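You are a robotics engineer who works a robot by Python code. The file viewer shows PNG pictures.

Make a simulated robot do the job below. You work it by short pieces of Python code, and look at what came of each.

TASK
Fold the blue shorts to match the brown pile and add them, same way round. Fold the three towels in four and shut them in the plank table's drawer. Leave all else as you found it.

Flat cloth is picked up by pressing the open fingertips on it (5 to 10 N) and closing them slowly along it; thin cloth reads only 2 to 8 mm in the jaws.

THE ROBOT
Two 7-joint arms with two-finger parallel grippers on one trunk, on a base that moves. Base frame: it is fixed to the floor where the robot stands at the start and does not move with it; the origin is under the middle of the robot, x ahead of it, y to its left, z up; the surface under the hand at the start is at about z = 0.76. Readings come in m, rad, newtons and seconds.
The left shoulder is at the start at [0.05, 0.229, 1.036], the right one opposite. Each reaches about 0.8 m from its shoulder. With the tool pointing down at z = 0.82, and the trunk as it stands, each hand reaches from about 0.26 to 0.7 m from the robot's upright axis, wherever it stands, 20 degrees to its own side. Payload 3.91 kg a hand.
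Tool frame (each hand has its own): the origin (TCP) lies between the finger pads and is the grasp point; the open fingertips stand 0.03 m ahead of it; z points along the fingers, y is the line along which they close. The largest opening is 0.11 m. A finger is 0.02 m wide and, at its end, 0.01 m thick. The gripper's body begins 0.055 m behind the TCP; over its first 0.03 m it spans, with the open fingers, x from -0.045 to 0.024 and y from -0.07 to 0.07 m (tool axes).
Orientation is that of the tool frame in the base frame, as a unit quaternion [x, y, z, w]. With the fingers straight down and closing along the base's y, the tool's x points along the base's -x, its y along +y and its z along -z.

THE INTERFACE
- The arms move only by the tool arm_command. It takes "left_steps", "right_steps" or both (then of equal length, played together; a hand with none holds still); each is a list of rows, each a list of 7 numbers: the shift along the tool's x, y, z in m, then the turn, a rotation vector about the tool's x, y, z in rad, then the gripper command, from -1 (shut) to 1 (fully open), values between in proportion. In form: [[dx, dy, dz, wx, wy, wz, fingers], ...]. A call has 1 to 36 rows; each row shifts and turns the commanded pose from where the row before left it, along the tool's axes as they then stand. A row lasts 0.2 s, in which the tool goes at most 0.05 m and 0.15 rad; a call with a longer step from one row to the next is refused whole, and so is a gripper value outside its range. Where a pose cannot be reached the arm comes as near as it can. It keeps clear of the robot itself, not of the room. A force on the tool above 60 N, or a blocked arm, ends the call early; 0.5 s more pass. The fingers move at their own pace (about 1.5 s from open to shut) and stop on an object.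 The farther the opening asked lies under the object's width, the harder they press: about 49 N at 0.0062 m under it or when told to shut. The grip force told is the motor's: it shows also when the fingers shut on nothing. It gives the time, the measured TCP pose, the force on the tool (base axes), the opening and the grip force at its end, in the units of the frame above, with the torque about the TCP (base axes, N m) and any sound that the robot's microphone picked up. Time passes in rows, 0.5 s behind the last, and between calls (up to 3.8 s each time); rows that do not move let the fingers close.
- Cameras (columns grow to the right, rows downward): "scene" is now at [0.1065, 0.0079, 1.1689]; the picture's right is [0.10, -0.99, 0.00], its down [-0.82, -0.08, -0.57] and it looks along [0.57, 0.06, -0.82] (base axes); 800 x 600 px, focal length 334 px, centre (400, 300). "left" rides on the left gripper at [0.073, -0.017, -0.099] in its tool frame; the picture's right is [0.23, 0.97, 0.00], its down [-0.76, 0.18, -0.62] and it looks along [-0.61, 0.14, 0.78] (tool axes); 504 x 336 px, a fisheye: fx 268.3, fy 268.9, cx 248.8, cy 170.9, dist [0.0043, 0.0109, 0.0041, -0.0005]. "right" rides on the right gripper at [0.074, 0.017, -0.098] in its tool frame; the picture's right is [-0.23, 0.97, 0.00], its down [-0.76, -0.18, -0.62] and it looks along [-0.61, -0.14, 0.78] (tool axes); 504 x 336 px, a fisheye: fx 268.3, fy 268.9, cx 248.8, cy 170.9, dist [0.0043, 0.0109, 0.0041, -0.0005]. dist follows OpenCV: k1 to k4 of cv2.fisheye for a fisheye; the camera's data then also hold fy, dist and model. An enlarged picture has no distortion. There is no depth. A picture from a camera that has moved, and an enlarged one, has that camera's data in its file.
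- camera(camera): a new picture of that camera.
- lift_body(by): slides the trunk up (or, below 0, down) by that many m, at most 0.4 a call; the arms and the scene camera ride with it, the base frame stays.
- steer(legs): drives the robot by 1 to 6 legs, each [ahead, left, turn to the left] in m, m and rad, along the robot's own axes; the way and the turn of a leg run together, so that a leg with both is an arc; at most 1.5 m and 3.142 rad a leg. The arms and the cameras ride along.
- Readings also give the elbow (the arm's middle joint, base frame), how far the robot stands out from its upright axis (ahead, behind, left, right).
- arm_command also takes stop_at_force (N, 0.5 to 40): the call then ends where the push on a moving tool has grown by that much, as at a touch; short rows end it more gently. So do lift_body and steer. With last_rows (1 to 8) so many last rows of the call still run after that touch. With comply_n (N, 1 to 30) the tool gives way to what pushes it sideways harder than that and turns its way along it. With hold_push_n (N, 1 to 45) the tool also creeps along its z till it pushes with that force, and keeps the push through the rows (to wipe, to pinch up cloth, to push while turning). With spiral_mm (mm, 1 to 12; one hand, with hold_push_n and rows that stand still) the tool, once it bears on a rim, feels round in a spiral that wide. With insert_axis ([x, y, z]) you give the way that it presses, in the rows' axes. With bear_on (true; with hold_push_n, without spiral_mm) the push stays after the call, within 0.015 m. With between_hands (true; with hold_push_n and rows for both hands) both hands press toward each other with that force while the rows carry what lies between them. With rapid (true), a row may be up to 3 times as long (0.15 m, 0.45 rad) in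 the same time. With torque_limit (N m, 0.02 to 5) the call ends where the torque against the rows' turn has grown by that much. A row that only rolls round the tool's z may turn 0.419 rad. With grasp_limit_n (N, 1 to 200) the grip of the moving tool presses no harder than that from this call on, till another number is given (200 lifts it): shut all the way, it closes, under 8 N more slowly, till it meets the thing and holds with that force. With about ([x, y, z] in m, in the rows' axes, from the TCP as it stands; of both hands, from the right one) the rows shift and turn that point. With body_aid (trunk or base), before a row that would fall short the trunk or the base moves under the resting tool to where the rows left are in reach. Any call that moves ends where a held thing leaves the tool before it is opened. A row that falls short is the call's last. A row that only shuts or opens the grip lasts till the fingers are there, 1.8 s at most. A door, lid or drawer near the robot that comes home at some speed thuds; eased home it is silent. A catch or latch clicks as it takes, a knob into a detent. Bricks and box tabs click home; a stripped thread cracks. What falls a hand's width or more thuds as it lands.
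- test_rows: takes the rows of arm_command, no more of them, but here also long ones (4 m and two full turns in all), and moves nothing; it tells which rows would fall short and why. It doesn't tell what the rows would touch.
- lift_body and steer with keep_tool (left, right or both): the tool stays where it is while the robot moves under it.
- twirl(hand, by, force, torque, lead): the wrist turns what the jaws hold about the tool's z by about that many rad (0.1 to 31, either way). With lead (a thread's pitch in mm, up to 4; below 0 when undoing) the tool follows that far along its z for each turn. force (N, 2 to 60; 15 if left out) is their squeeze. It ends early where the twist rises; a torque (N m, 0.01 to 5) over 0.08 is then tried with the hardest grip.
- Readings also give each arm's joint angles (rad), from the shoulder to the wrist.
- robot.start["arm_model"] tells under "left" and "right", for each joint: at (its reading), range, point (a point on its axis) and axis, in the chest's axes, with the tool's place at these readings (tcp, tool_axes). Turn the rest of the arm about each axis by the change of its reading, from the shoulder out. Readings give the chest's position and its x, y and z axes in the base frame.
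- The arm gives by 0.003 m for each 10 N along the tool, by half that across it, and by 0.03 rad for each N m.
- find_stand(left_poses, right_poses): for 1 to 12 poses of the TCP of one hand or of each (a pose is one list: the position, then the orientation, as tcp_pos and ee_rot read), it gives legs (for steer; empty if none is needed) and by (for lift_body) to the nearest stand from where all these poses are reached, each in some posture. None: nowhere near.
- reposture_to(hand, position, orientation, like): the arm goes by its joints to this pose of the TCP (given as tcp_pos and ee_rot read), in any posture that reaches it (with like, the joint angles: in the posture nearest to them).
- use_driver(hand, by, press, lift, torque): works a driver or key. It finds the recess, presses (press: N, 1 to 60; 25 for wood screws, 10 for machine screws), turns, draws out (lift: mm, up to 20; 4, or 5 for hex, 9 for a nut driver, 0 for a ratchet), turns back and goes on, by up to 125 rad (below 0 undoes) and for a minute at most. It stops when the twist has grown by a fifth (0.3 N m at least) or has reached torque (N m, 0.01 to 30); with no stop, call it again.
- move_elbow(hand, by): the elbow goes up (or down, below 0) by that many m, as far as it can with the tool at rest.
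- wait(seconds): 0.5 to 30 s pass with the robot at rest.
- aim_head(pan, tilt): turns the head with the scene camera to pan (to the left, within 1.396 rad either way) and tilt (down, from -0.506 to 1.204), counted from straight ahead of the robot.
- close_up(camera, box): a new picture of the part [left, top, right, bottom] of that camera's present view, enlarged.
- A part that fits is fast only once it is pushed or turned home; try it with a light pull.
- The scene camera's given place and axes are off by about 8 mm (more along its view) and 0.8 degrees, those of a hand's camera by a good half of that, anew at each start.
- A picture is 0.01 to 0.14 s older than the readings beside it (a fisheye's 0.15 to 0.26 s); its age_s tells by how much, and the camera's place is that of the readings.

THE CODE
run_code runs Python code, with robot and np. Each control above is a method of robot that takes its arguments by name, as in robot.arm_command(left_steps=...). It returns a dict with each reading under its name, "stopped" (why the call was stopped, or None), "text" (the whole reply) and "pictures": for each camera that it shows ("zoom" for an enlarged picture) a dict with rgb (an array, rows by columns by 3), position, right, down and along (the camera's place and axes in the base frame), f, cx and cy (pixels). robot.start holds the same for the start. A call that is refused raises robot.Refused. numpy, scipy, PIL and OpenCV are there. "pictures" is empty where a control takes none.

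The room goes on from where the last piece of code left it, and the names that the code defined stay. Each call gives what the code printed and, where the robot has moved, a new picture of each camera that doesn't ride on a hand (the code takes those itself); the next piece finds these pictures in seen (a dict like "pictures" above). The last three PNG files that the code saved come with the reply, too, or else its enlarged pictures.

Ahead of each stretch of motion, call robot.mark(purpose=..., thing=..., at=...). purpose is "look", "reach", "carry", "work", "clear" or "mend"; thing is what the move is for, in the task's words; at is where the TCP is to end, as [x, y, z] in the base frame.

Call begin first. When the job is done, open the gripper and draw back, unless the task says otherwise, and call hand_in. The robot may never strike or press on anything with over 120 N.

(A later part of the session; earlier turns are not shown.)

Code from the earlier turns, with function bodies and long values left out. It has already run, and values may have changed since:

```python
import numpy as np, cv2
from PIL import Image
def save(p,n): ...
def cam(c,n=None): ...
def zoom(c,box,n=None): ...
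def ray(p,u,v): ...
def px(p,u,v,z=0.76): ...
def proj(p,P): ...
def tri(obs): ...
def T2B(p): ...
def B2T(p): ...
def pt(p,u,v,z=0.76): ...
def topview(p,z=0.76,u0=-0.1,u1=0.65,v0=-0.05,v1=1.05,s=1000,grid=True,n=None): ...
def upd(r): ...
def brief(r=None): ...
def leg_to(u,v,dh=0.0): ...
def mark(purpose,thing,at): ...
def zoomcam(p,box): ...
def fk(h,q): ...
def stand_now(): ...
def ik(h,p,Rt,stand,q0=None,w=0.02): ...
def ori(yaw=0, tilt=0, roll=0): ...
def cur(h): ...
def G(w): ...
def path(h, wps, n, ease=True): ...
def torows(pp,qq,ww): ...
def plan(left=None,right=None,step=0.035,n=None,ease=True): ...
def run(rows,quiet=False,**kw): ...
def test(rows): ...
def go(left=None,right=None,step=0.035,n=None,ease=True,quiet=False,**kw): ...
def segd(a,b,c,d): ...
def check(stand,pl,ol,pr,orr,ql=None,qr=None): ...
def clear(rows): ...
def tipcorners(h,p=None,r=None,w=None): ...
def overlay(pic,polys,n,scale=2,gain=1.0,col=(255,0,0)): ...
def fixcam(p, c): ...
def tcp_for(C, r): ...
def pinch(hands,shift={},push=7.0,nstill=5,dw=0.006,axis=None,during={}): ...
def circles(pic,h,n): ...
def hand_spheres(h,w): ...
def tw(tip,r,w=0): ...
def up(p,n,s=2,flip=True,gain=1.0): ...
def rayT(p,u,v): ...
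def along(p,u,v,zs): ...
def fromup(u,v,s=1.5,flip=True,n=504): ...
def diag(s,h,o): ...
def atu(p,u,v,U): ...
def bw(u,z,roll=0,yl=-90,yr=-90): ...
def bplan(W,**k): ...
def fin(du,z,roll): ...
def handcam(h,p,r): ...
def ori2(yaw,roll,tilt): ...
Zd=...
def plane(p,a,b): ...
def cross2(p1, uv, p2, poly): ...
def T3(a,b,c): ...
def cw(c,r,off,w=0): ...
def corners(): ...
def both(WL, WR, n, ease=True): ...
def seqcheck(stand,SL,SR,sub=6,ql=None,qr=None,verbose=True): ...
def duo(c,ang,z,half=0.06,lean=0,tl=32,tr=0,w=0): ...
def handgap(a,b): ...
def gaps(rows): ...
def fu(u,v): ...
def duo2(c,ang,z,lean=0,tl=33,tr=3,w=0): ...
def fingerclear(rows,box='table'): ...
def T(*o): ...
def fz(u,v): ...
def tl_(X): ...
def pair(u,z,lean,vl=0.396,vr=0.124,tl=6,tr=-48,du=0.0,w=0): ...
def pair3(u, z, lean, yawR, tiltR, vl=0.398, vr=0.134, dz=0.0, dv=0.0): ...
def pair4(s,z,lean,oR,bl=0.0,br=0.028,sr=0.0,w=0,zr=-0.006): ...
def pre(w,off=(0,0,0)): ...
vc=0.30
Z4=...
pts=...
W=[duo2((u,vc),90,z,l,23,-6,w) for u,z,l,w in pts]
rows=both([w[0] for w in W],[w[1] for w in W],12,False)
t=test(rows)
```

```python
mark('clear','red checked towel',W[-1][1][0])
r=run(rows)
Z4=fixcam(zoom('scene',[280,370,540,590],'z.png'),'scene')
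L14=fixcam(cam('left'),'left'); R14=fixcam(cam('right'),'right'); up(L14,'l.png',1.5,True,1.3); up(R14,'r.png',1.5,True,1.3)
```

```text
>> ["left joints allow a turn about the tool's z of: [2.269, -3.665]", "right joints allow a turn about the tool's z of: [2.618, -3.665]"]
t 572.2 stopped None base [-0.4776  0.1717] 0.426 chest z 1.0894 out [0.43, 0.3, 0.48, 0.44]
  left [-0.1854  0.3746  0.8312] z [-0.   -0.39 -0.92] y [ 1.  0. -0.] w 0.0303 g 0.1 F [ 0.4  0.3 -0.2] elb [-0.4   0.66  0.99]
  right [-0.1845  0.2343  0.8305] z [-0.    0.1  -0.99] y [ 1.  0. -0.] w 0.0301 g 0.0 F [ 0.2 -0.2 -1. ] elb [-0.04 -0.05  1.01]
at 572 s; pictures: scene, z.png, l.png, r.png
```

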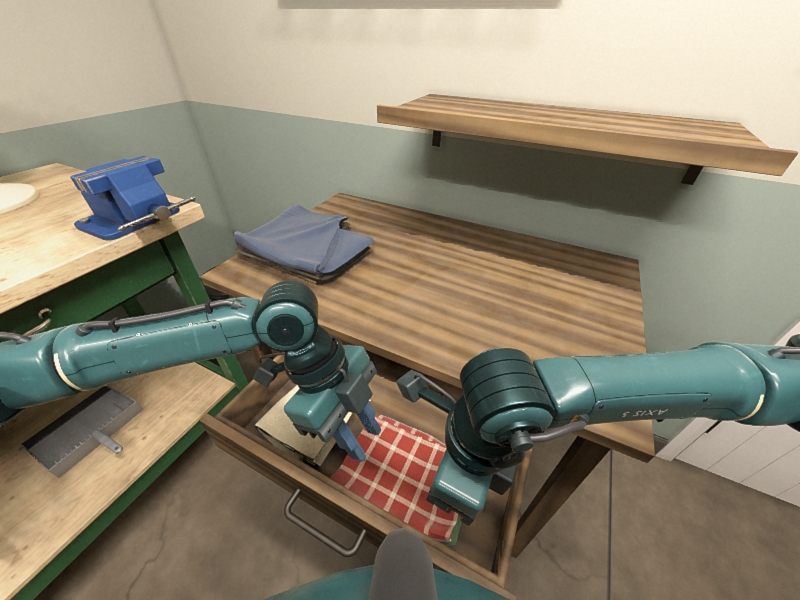

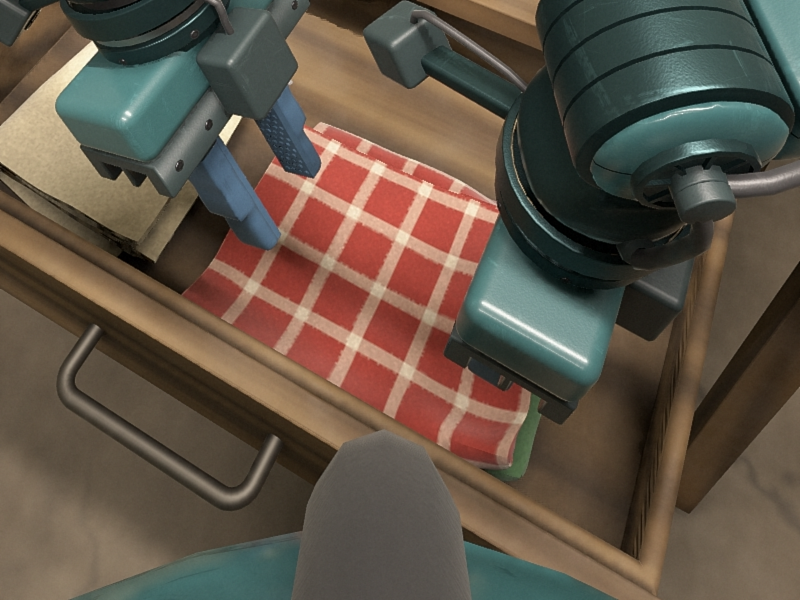

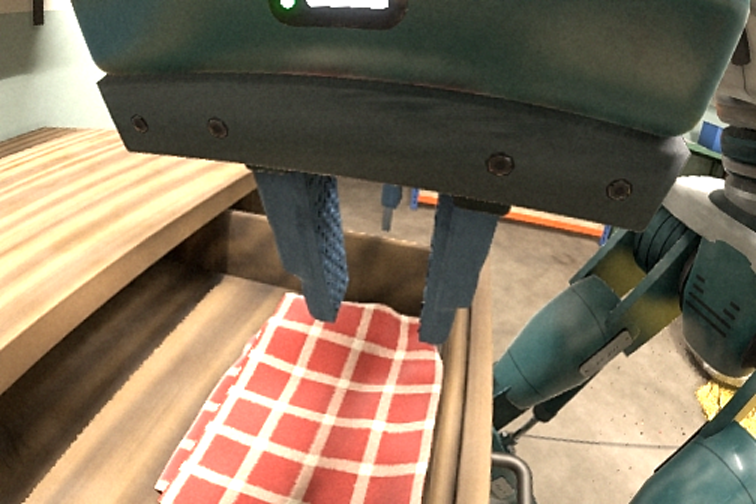

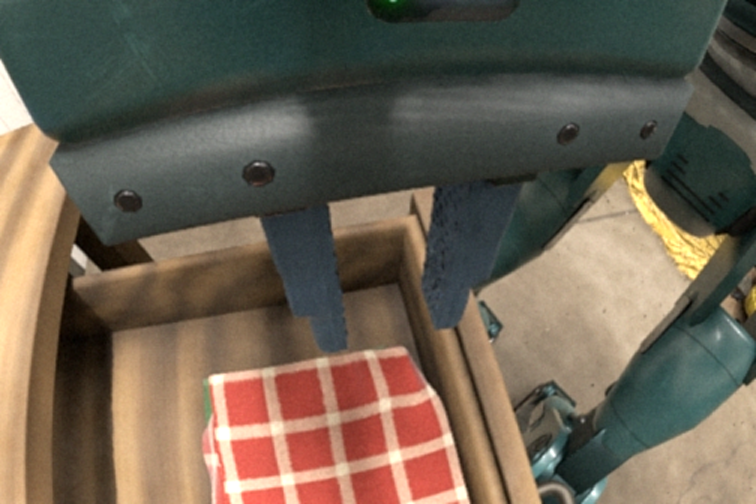

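```python
mark('clear','red checked towel',cur('right')[0]+[0,0,0.12])
r=robot.lift_body(by=0.12); upd(r); print(r['stopped'])
pl,rl=cur('left'); pr,rr=cur('right')
WL=[tw((-0.27,0.43,0.86),ori2(-90,-22,22),0.03)]
WR=[tw((-0.16,0.02,0.93),ori(-80,-8),0.06)]
rows=plan(left=WL,right=WR,step=0.03); clear(rows); g=gaps(rows); t=test(rows)
if 'every row' in t:
    mark('reach','drawer',[-0.29,0.405,0.70])
    r=run(rows)
    S=fixcam(cam('scene'),'scene'); Z4=fixcam(zoom('scene',[300,400,520,590],'z.png'),'scene')
    L14=fixcam(cam('left'),'left'); R14=fixcam(cam('right'),'right'); up(L14,'l.png',1.5,True,1.3); up(R14,'r.png',1.5,False,1.2)
```

```text
None
left {} lowest tip 0.847
right {} lowest tip 0.919
hand gaps [0.069, 0.105, 0.149, 0.198, 0.247, 0.292, 0.331, 0.36]
test 8 rows: right hand would fall short: row 4, 5, 6, 7, 8 (row 4: joint 4 at its end (1 is at the shoulder); short by 0.017 m and 0.017 rad; the last pose is in reach with the trunk moved by -0.2 m; with body_aid the robot looks for a place from which the rows are in reach)
at 574 s; pictures: scene
```

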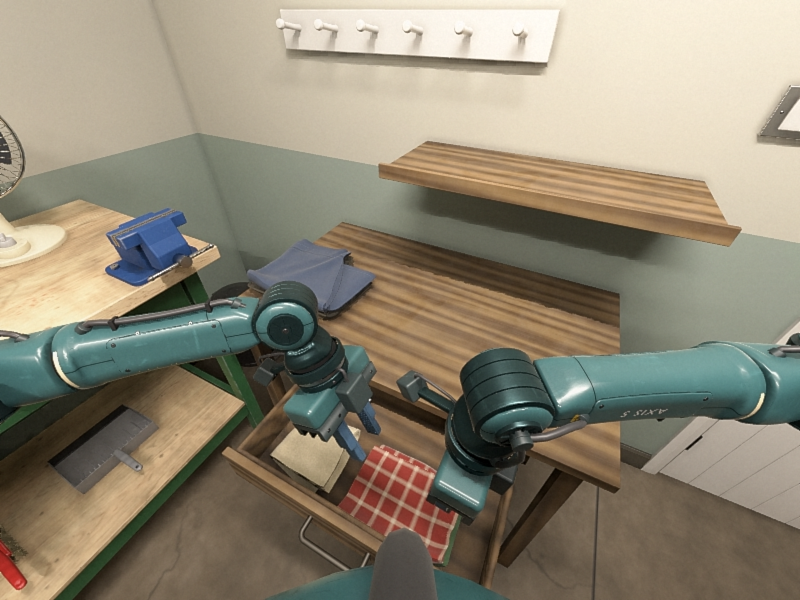

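```python
Z4=fixcam(zoom('scene',[330,430,480,570],'z.png'),'scene')
L14=fixcam(cam('left'),'left'); up(L14,'l.png',1.5,True,1.3); R14=fixcam(cam('right'),'right'); up(R14,'r.png',1.5,True,1.3)
```

```text
at 574 s; pictures: z.png, l.png, r.png
```

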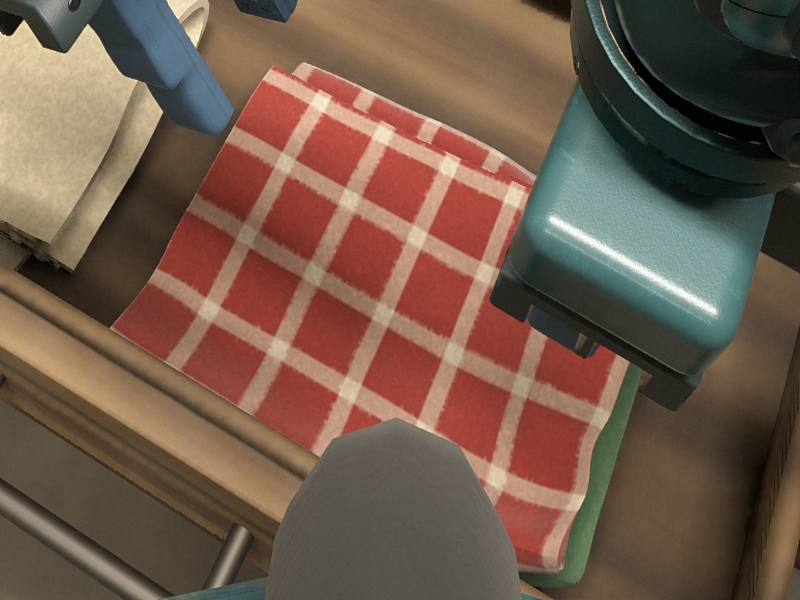

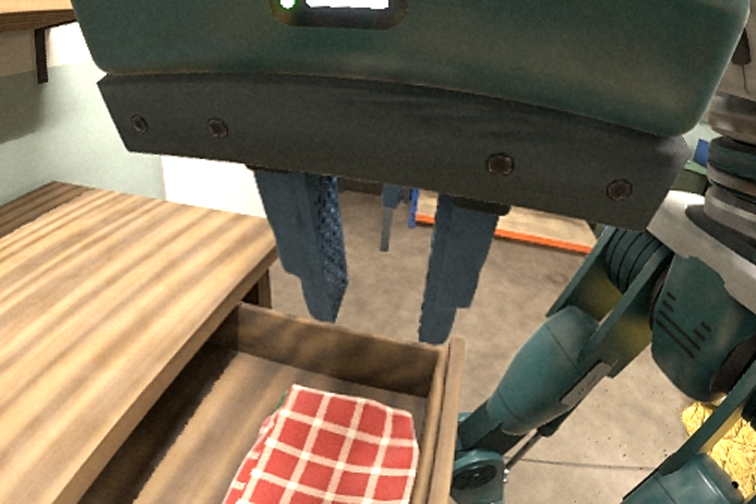

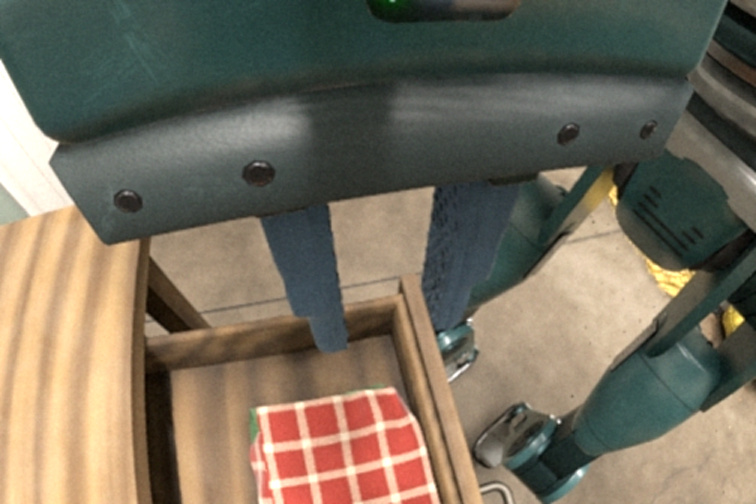

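```python
WL=[tw((-0.27,0.43,0.85),ori2(-90,-22,22),0.03)]
WR=[tw((-0.11,0.085,0.84),ori(270,-62),0.06)]
rows=plan(left=WL,right=WR,step=0.03); clear(rows); g=gaps(rows); t=test(rows)
if 'every row' in t:
    mark('reach','drawer',[-0.29,0.405,0.70])
    r=run(rows)
    S=fixcam(cam('scene'),'scene'); Z4=fixcam(zoom('scene',[300,400,520,590],'z.png'),'scene')
    L14=fixcam(cam('left'),'left'); R14=fixcam(cam('right'),'right'); up(L14,'l.png',1.5,True,1.3); up(R14,'r.png',1.5,False,1.2)
```

```text
left {} lowest tip 0.837
right {'table': (0.112, 10)} lowest tip 0.831
hand gaps [0.064, 0.092, 0.127, 0.168, 0.212, 0.257, 0.302, 0.34, 0.372, 0.398, 0.419]
test 11 rows: every row is in reach
  >> ["left joints allow a turn about the tool's z of: [2.618, -4.014]", "right joints allow a turn about the tool's z of: [5.411, -1.571]"]
t 579.1 stopped None base [-0.4776  0.1717] 0.426 chest z 1.2087 out [0.34, 0.3, 0.58, 0.58]
  left [-0.2808  0.4413  0.8768] z [ 0.34 -0.38 -0.86] y [ 0.93 -0.    0.37] w 0.0303 g 0.0 F [ 0.4  0.7 -0.1] elb [-0.57  0.7   1.13]
  right [-0.1107  0.0577  0.8548] z [ 0.01  0.88 -0.47] y [ 1.   -0.01  0.  ] w 0.0601 g 0.0 F [ 0.1 -0.2 -1.5] elb [-0.29 -0.3   1.09]
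at 579 s; pictures: scene, z.png, l.png, r.png
```

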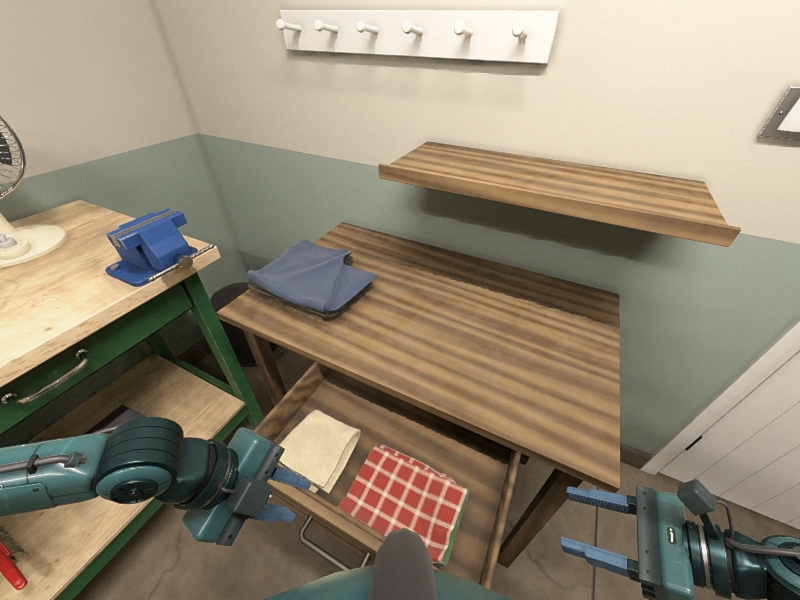

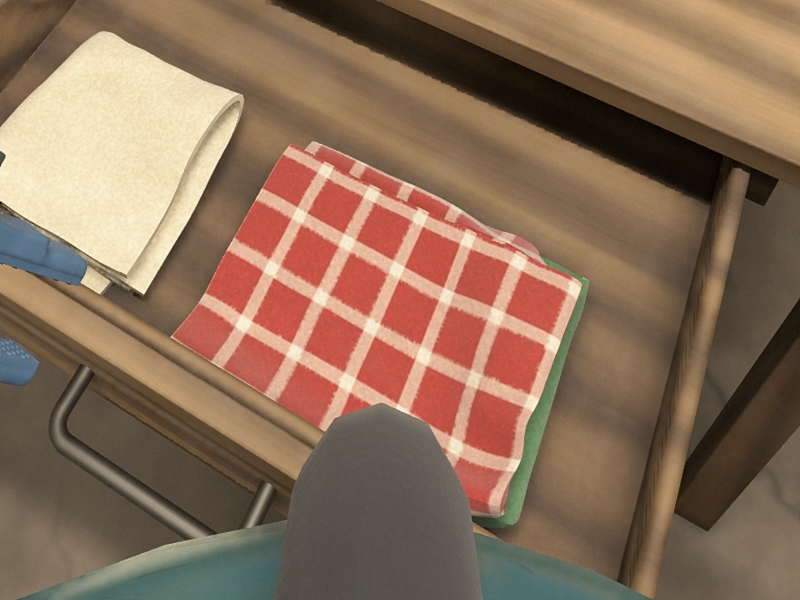

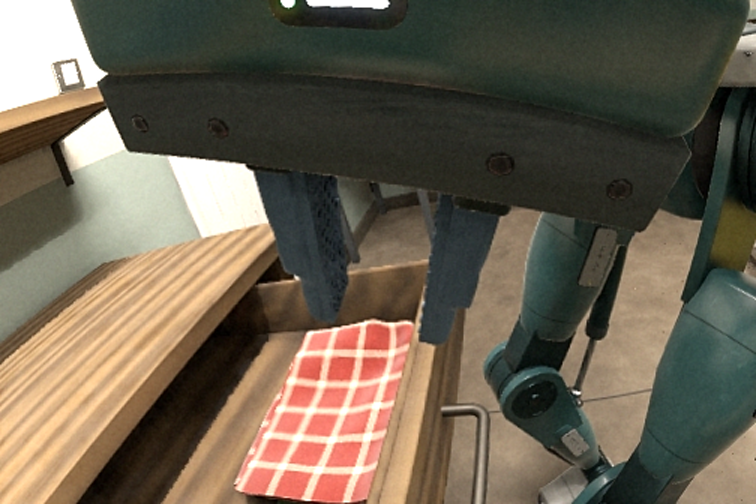

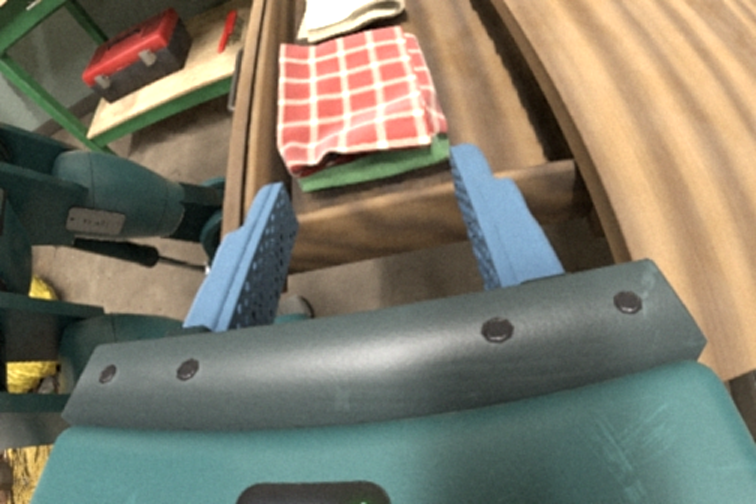

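```python
ZR=fixcam(zoom('right',[175,5,310,140],'zr0.png'),'right'); up(ZR,'zr.png',1.6,False,1.3)
Z5=fixcam(zoom('scene',[410,455,480,510],'z.png'),'scene')
Z6=fixcam(zoom('scene',[265,400,375,500],'z2.png'),'scene')
```

```text
at 579 s; pictures: zr.png, z.png, z2.png
```

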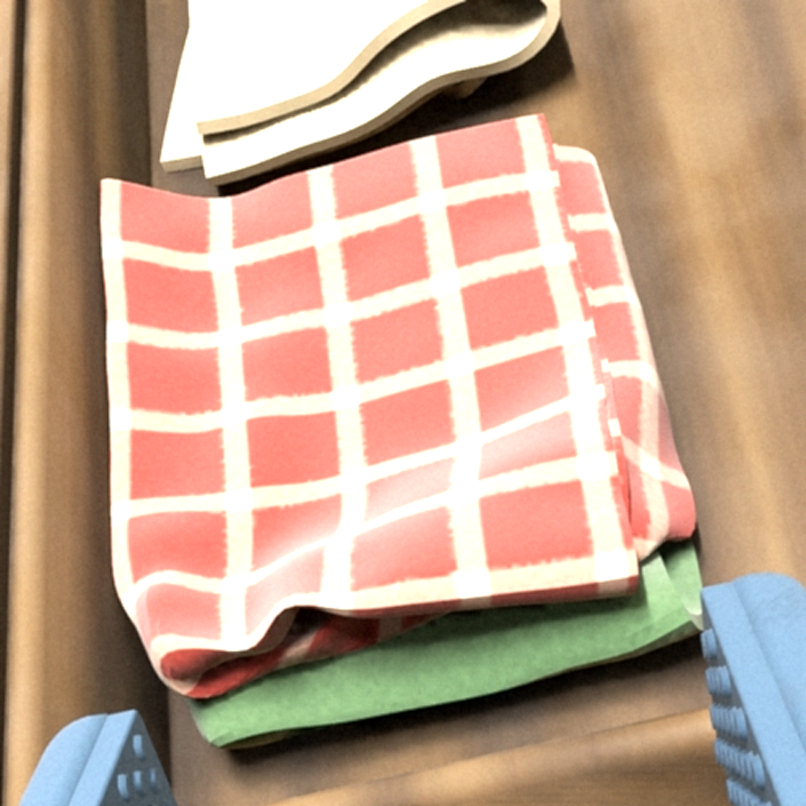

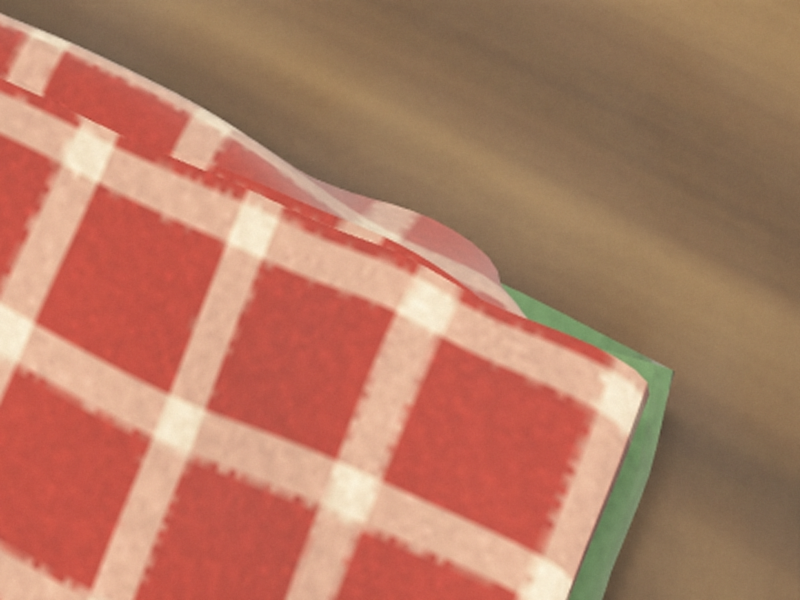

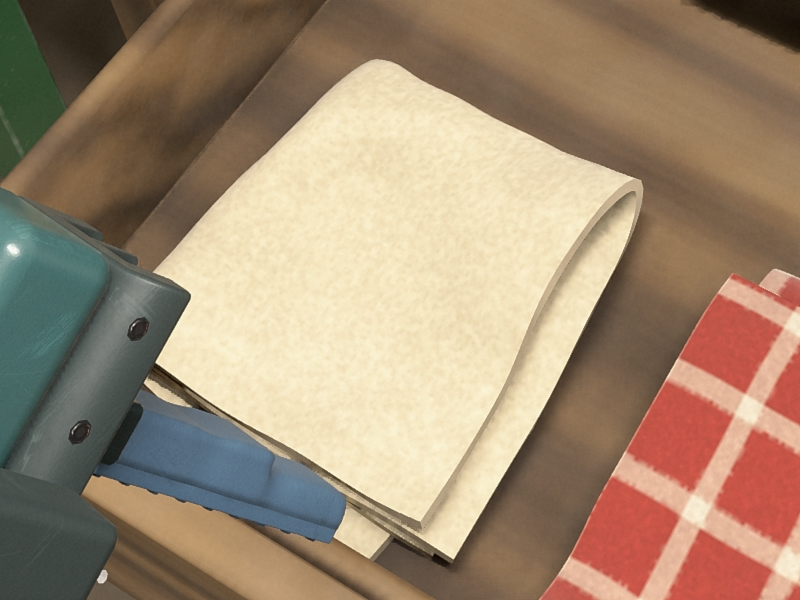

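```python
print([pt(Z4,*uv,0.683) for uv in[(57,432),(120,480),(195,530)]],[pt(L14,*fu(*uv),0.683) for uv in[(483,415),(481,500)]])
print(T((Z4,85,370),(R14,240/1.5,60/1.5)))
print('red top z',T((Z4,583,282),(ZR,637/1.6,585/1.6)),T((Z4,290,146),(ZR,543/1.6,115/1.6)),T((Z4,172,337),(ZR,102/1.6,180/1.6)))
oD=ori2(-90,-48,22); fD=oD.apply([0,0,1]); print(fD)
H=np.array([-0.278,0.40,0.683])
rows=plan(left=[tw(H-0.035*fD,oD,0.029),tw(H+0.012*fD,oD,0.029)],step=0.025); clear(rows); fingerclear(rows,'drawerfront'); t=test(rows)
```

```text
[array([-0.2817,  0.4548,  0.683 ]), array([-0.2834,  0.411 ,  0.683 ]), array([-0.283 ,  0.3637,  0.683 ])] [array([-0.2836,  0.3448,  0.683 ]), array([-0.2856,  0.4187,  0.683 ])]
(array([-0.2673,  0.4485,  0.6744]), [0.0216, 0.0216])
red top z (array([-0.0748,  0.2226,  0.6743]), [0.001, 0.001]) (array([-0.0735,  0.4306,  0.6553]), [0.0003, 0.0003]) (array([-0.2174,  0.4247,  0.681 ]), [0.0034, 0.0034])
[ 0.689  -0.3746 -0.6204]
left {'drawerfront': (0.047, 8), 'dleft': (0.143, 8), 'dfloor': (0.11, 8)} lowest tip 0.655
left drawerfront finger clearance 0.000
test 9 rows: every row is in reach
at 579 s; pictures: scene
```

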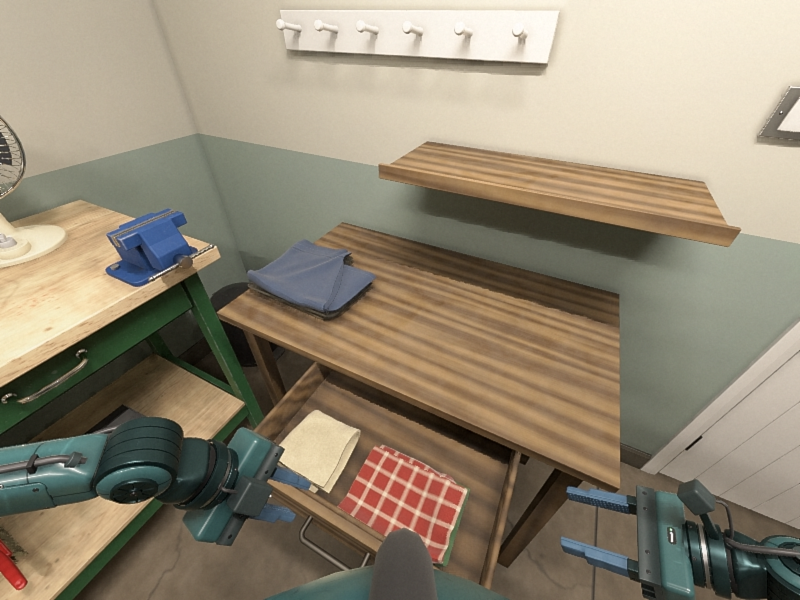

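```python
H=np.array([-0.284,0.40,0.683])
rows=plan(left=[tw(H-0.04*fD,oD,0.028),tw(H+0.011*fD,oD,0.028)],step=0.022); clear(rows); fingerclear(rows,'drawerfront'); t=test(rows)
if 'every row' in t:
    mark('reach','drawer',tw(H+0.011*fD,oD)[0])
    r=run(rows)
    ZL=fixcam(zoom('left',[150,40,350,220]),'left'); up(ZL,'zl.png',1.5,True,1.4)
```

```text
left {'drawerfront': (0.053, 9), 'dleft': (0.147, 9), 'dfloor': (0.115, 9)} lowest tip 0.656
left drawerfront finger clearance 0.006
test 10 rows: every row is in reach
  >> ["left joints allow a turn about the tool's z of: [1.745, -1.396]"]
t 581.6 stopped None base [-0.4776  0.1717] 0.426 chest z 1.2087 out [0.34, 0.3, 0.53, 0.58]
  left [-0.2957  0.4067  0.6953] z [ 0.69 -0.37 -0.62] y [0.67 0.   0.74] w 0.0273 g 0.0 F [ 0.5  0.4 -0.3] elb [-0.63  0.6   1.  ]
  right [-0.1109  0.058   0.8548] z [ 0.    0.88 -0.47] y [ 1. -0.  0.] w 0.0601 g 0.0 F [ 0.1 -0.2 -1.1] elb [-0.29 -0.3   1.09]
at 582 s; pictures: scene, zl.png
```

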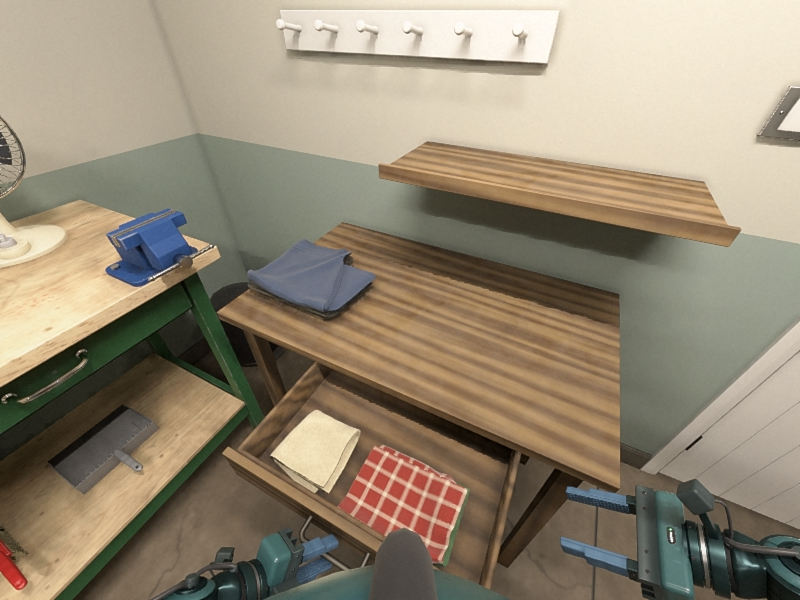

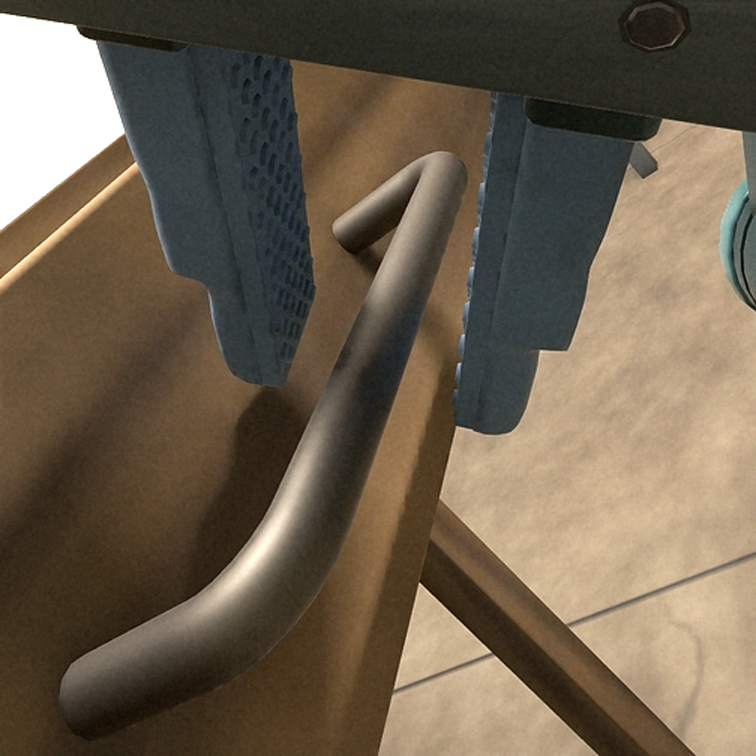

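```python
r=run({'left_steps':[[0,0,0,0,0,0,-1]]})
p,rr=cur('left')
rows=plan(left=[(p+[0.24,0,0],rr,0)],n=16); clear(rows); t=test(rows)
if 'every row' in t:
    mark('work','drawer',p+[0.272,0,0])
    r=run(rows,comply_n=10)
    ZL=fixcam(cam('left'),'left'); up(ZL,'zl.png',1.5,True,1.4)
```

```text
>> ["left joints allow a turn about the tool's z of: [1.745, -1.396]"]
t 582.5 stopped None base [-0.4776  0.1717] 0.426 chest z 1.2087 out [0.34, 0.3, 0.53, 0.58]
  left [-0.2965  0.4075  0.6942] z [ 0.69 -0.37 -0.62] y [ 0.67 -0.    0.74] w 0.0096 g 49.0 F [-1.4  0.8 -0.1] elb [-0.63  0.6   1.  ]
  right [-0.1109  0.0581  0.8548] z [ 0.    0.88 -0.47] y [ 1. -0.  0.] w 0.0601 g 0.1 F [ 0.5 -0.4 -1.3] elb [-0.29 -0.3   1.09]
left {'table': (0.055, 15), 'drawerfront': (-0.021, 7), 'dleft': (0.108, 15), 'dfloor': (0.045, 7)} lowest tip 0.666
test 16 rows: every row is in reach
  >> ["left joints allow a turn about the tool's z of: [4.538, -5.411]"]
t 586.1 stopped None base [-0.4775  0.1717] 0.426 chest z 1.2087 out [0.51, 0.3, 0.41, 0.58]
  left [-0.062   0.4097  0.6941] z [ 0.68 -0.38 -0.62] y [0.68 0.   0.74] w 0.0096 g 49.1 F [-10.    4.9   0.1] elb [-0.4   0.59  1.  ]
  right [-0.111   0.0586  0.855 ] z [ 0.    0.88 -0.47] y [ 1. -0.  0.] w 0.0601 g 0.1 F [ 0.5 -0.4 -1.6] elb [-0.29 -0.3   1.09]
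at 586 s; pictures: scene, zl.png
```

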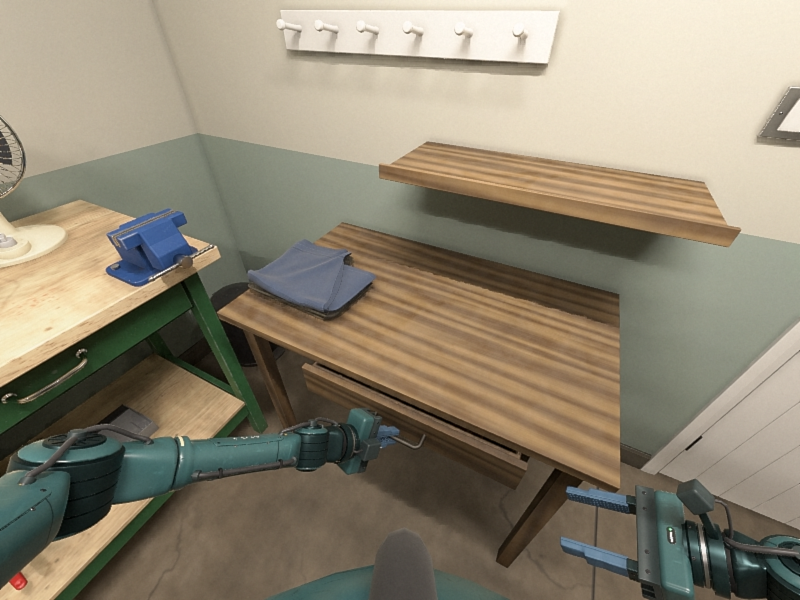

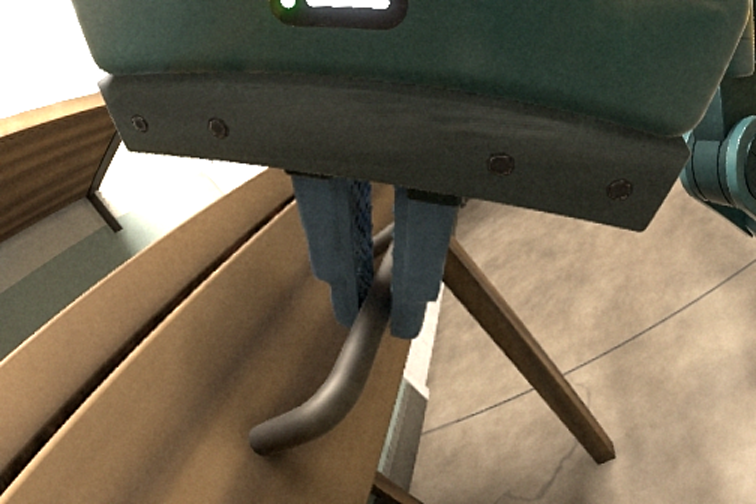

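```python
p,rr=cur('left')
rows=plan(left=[(p+[0.052,0.0005,0],rr,0)],n=13,ease=False); t=test(rows)
if 'every row' in t:
    r=run(rows,stop_at_force=12); print(r['text'].split('\n')[-3:])
    ZL=fixcam(cam('left'),'left'); up(ZL,'zl.png',1.5,True,1.4)
```

```text
test 13 rows: every row is in reach
  >> ["left joints allow a turn about the tool's z of: [4.189, -4.538]", 'heard: thud', "stopped in row 11 (left hand): the force on the tool changed by as much as was asked; the commanded pose now lies on the row's line, as far along as the tool got"]
t 588.8 stopped stopped in row 11 (left hand): the force on the tool changed by as much as was asked; the commanded pose now lies on the row's line, as far along as the tool got base [-0.4773  0.1717] 0.426 chest z 1.2087 out [0.54, 0.3, 0.39, 0.58]
  left [-0.0299  0.4099  0.6942] z [ 0.68 -0.38 -0.63] y [ 0.68 -0.    0.74] w 0.0096 g 49.4 F [-4.1  1.1  1.6] elb [-0.37  0.57  1.01]
  right [-0.1107  0.0584  0.8549] z [ 0.    0.88 -0.47] y [ 1. -0.  0.] w 0.0601 g 0.2 F [ 0.2 -0.9 -1.4] elb [-0.29 -0.3   1.09]
['head pan, tilt: [0.052, 0.7]', 'heard: thud', "stopped in row 11 (left hand): the force on the tool changed by as much as was asked; the commanded pose now lies on the row's line, as far along as the tool got"]
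at 589 s; pictures: scene, zl.png
```

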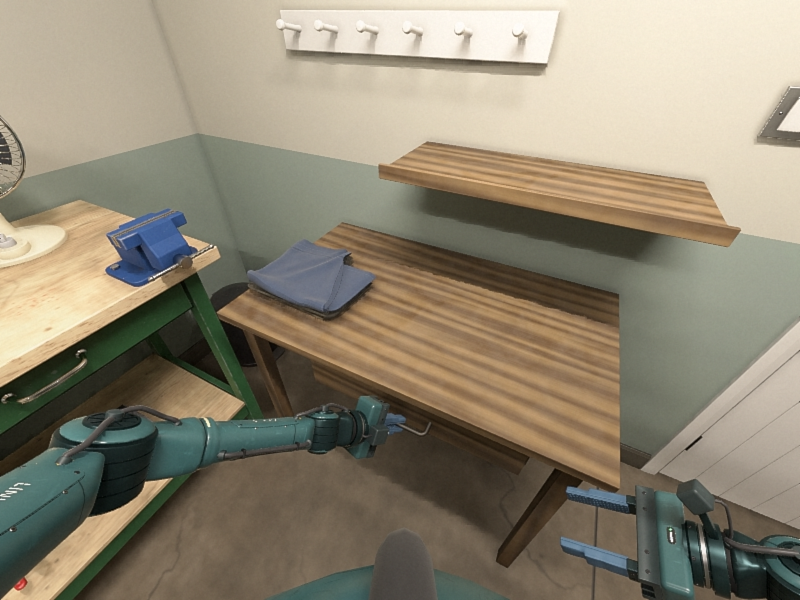

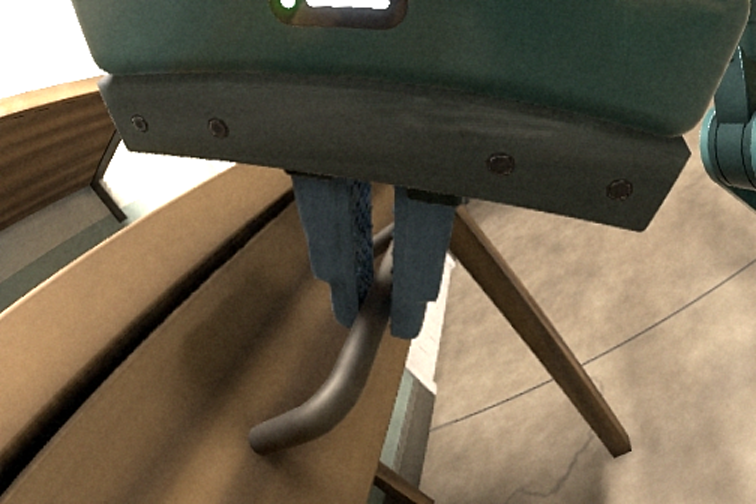

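```python
p,rr=cur('left'); f=rr.apply([0,0,1])
end=(np.array([-0.19,0.47,0.84]),ori2(-90,-30,22),0.07)
mark('clear','drawer',end[0])
rows=plan(left=[(p-0.004*f,rr,0.026),(p-0.045*f,rr,0.03),end],step=0.025)
rows['left_steps']=[[0,0,0,0,0,0,G(0.025)]]+[r_[:6]+[max(r_[6],G(0.025))] for r_ in rows['left_steps']]
t=test(rows)
if 'every row' in t:
    r=run(rows)
    S=fixcam(cam('scene'),'scene')
    Z4=fixcam(zoom('scene',[280,340,600,520],'z.png'),'scene'); Z5=fixcam(zoom('scene',[230,225,390,335],'z2.png'),'scene')
    L14=fixcam(cam('left'),'left'); up(L14,'l.png',1.5,True,1.3)
```

```text
test 11 rows: every row is in reach
  >> ["left joints allow a turn about the tool's z of: [3.142, -4.189]"]
t 592.3 stopped None base [-0.4775  0.1717] 0.426 chest z 1.2087 out [0.44, 0.3, 0.53, 0.58]
  left [-0.1894  0.47    0.8398] z [ 0.47 -0.37 -0.8 ] y [0.86 0.   0.5 ] w 0.0703 g 0.2 F [0.5 0.5 0. ] elb [-0.43  0.69  1.2 ]
  right [-0.1106  0.0585  0.8547] z [ 0.    0.88 -0.47] y [ 1. -0.  0.] w 0.0601 g 0.1 F [ 0.  -1.2 -1. ] elb [-0.29 -0.3   1.09]
at 592 s; pictures: scene, z.png, z2.png, l.png
```

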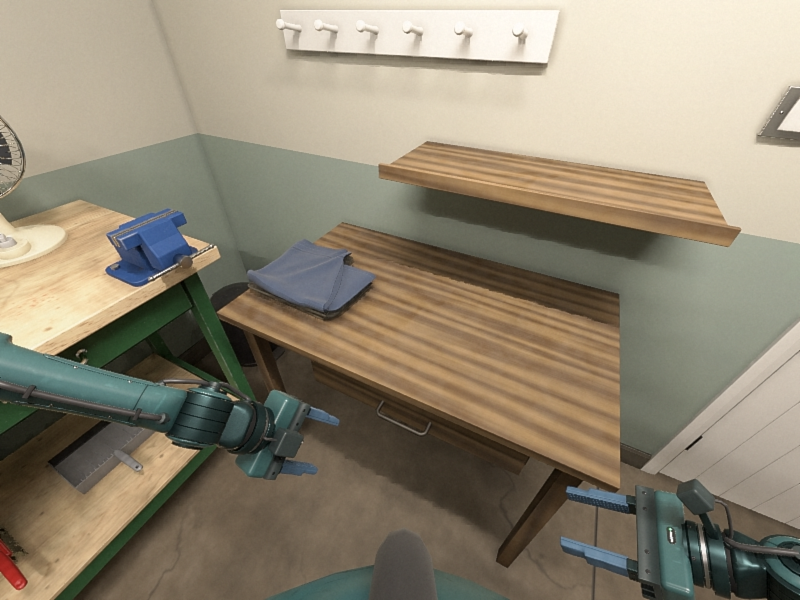

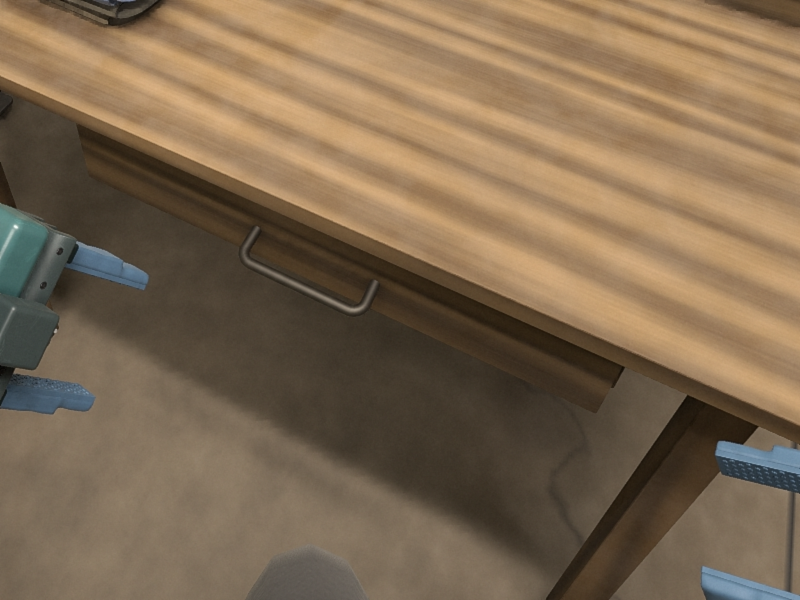

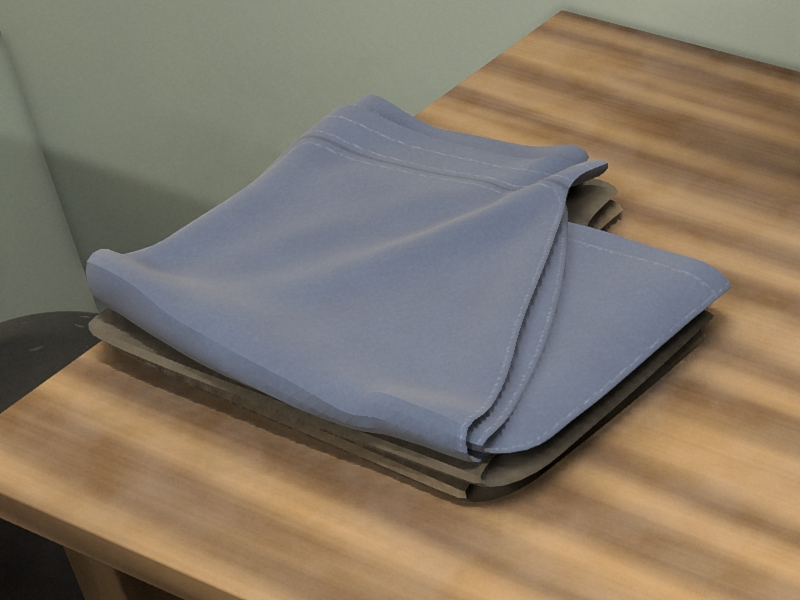

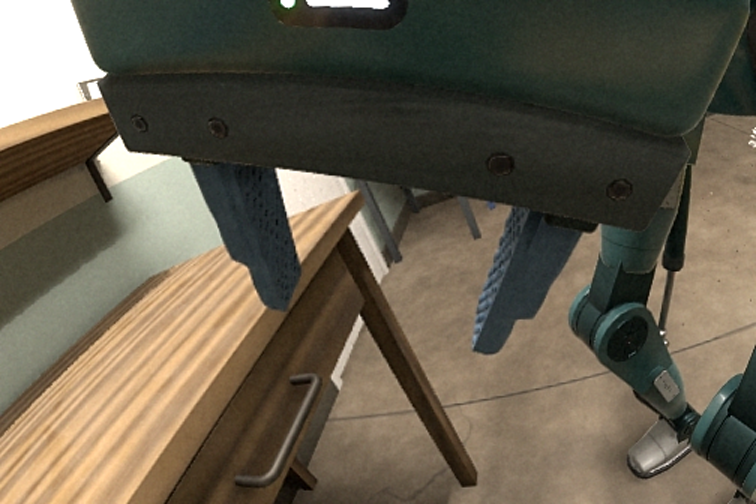

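```python
print([pt(Z4,*uv,0.683) for uv in[(252,265),(300,287),(350,309)]],[pt(L14,*fu(*uv),0.683) for uv in[(297,430),(282,465)]])
print('table edge',pt(Z4,100,120,0.763),pt(Z4,700,375,0.763))
```

```text
[array([-0.0191,  0.4465,  0.683 ]), array([-0.0184,  0.3982,  0.683 ]), array([-0.017 ,  0.3505,  0.683 ])] [array([-0.0198,  0.399 ,  0.683 ]), array([-0.0209,  0.4351,  0.683 ])]
table edge [0.0052 0.6202 0.763 ] [0.0107 0.0912 0.763 ]
at 592 s; pictures: none, as the robot has not moved
```

```python
save(Zd,'zd.png'); print(B2T(Zd['position']),Zd['f'])
Z6=fixcam(zoom('scene',[490,435,570,495],'z.png'),'scene')
```

```text
[-0.2761  0.1788  1.3815] 741.6
at 592 s; pictures: zd.png, z.png
```

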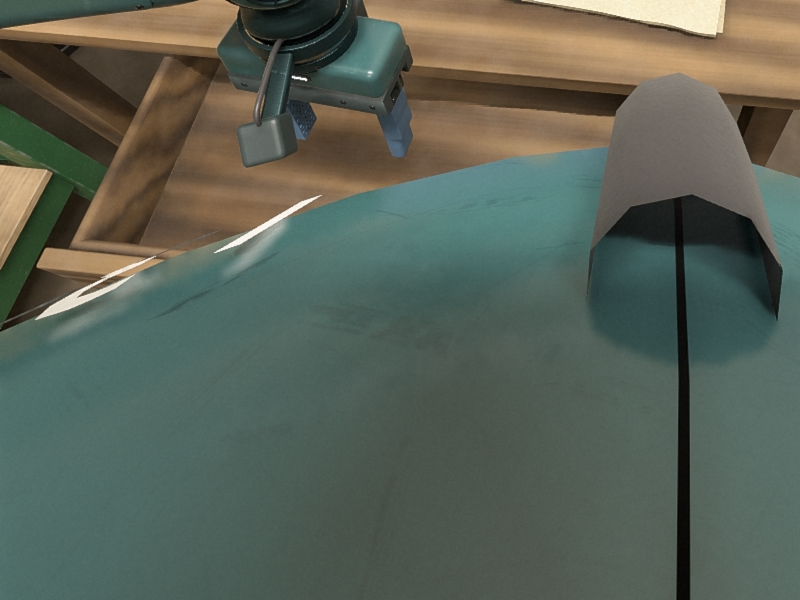

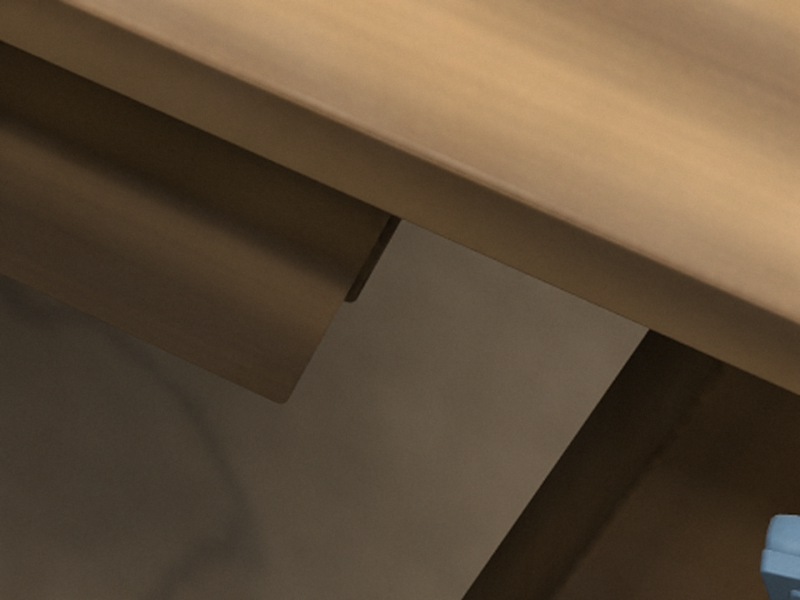

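```python
def prj(p,X):
    d=T2B(X)-np.array(p['position']); return p['cx']+p['f']*(d@p['right'])/(d@p['along']),p['cy']+p['f']*(d@p['down'])/(d@p['along'])
tiles=[]
for n in ('S1f','S3f','S4f','S5f','S7f','S8f','S9f','S10f','S11','S12','S13','S14','S15','S16'):
    p=globals()[n]; a=prj(p,[-0.0185,0.445,0.683]); b=prj(p,[-0.0175,0.352,0.683]); cx,cy=(a[0]+b[0])/2,(a[1]+b[1])/2
    if 45<cx<755 and 30<cy<570:
        x0,y0=int(cx-45),int(cy-30); im=cv2.resize(p['rgb'][y0:y0+60,x0:x0+90],None,fx=4,fy=4,interpolation=cv2.INTER_CUBIC).copy()
        for q in(a,b): cv2.circle(im,(int((q[0]-x0+0.5)*4),int((q[1]-y0+0.5)*4)),2,(255,0,0),-1)
        cv2.putText(im,n,(5,15),0,0.5,(255,255,0),1); tiles.append(im)
while len(tiles)%3: tiles.append(np.zeros_like(tiles[0]))
Image.fromarray(np.vstack([np.hstack(tiles[i:i+3]) for i in range(0,len(tiles),3)])).save('cmp.png')
```

```text
at 592 s; pictures: cmp.png
```

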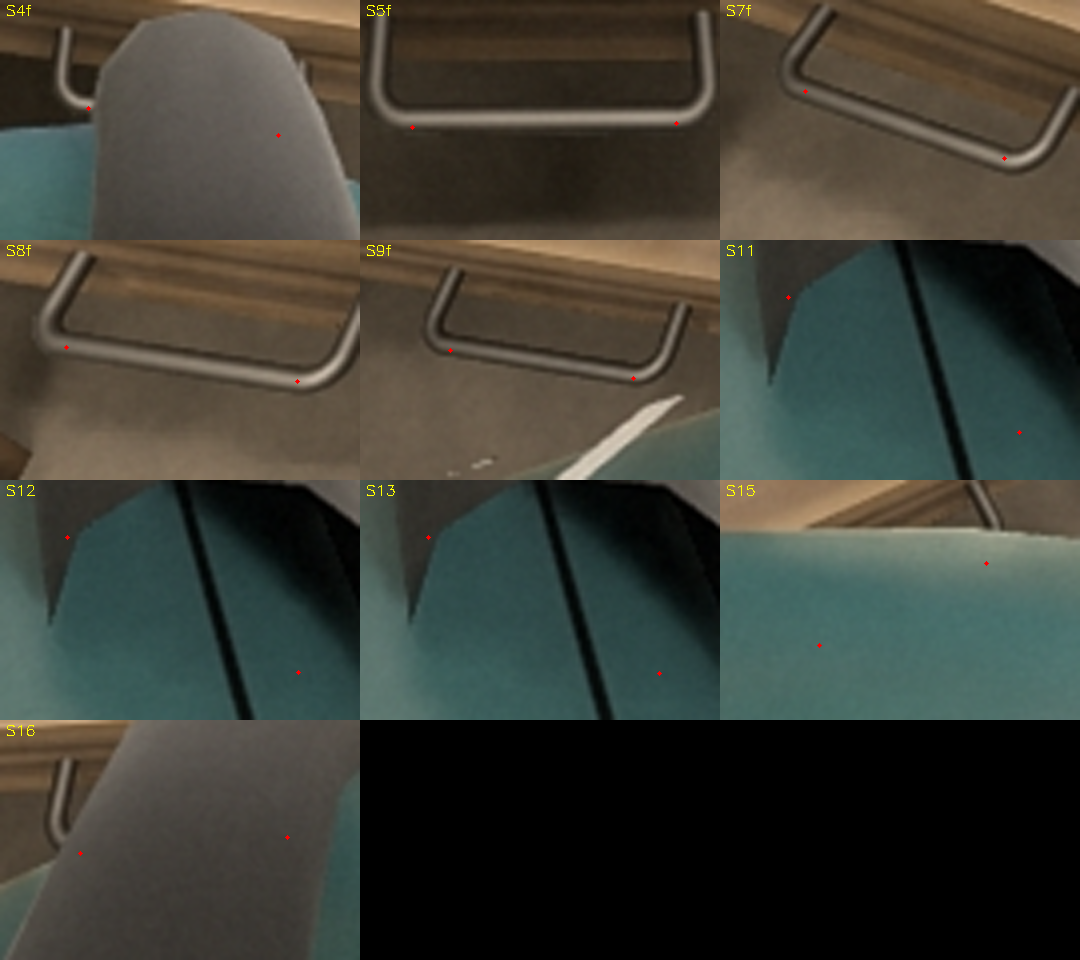

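Request:
hand_in()

```text
Handed in.
```

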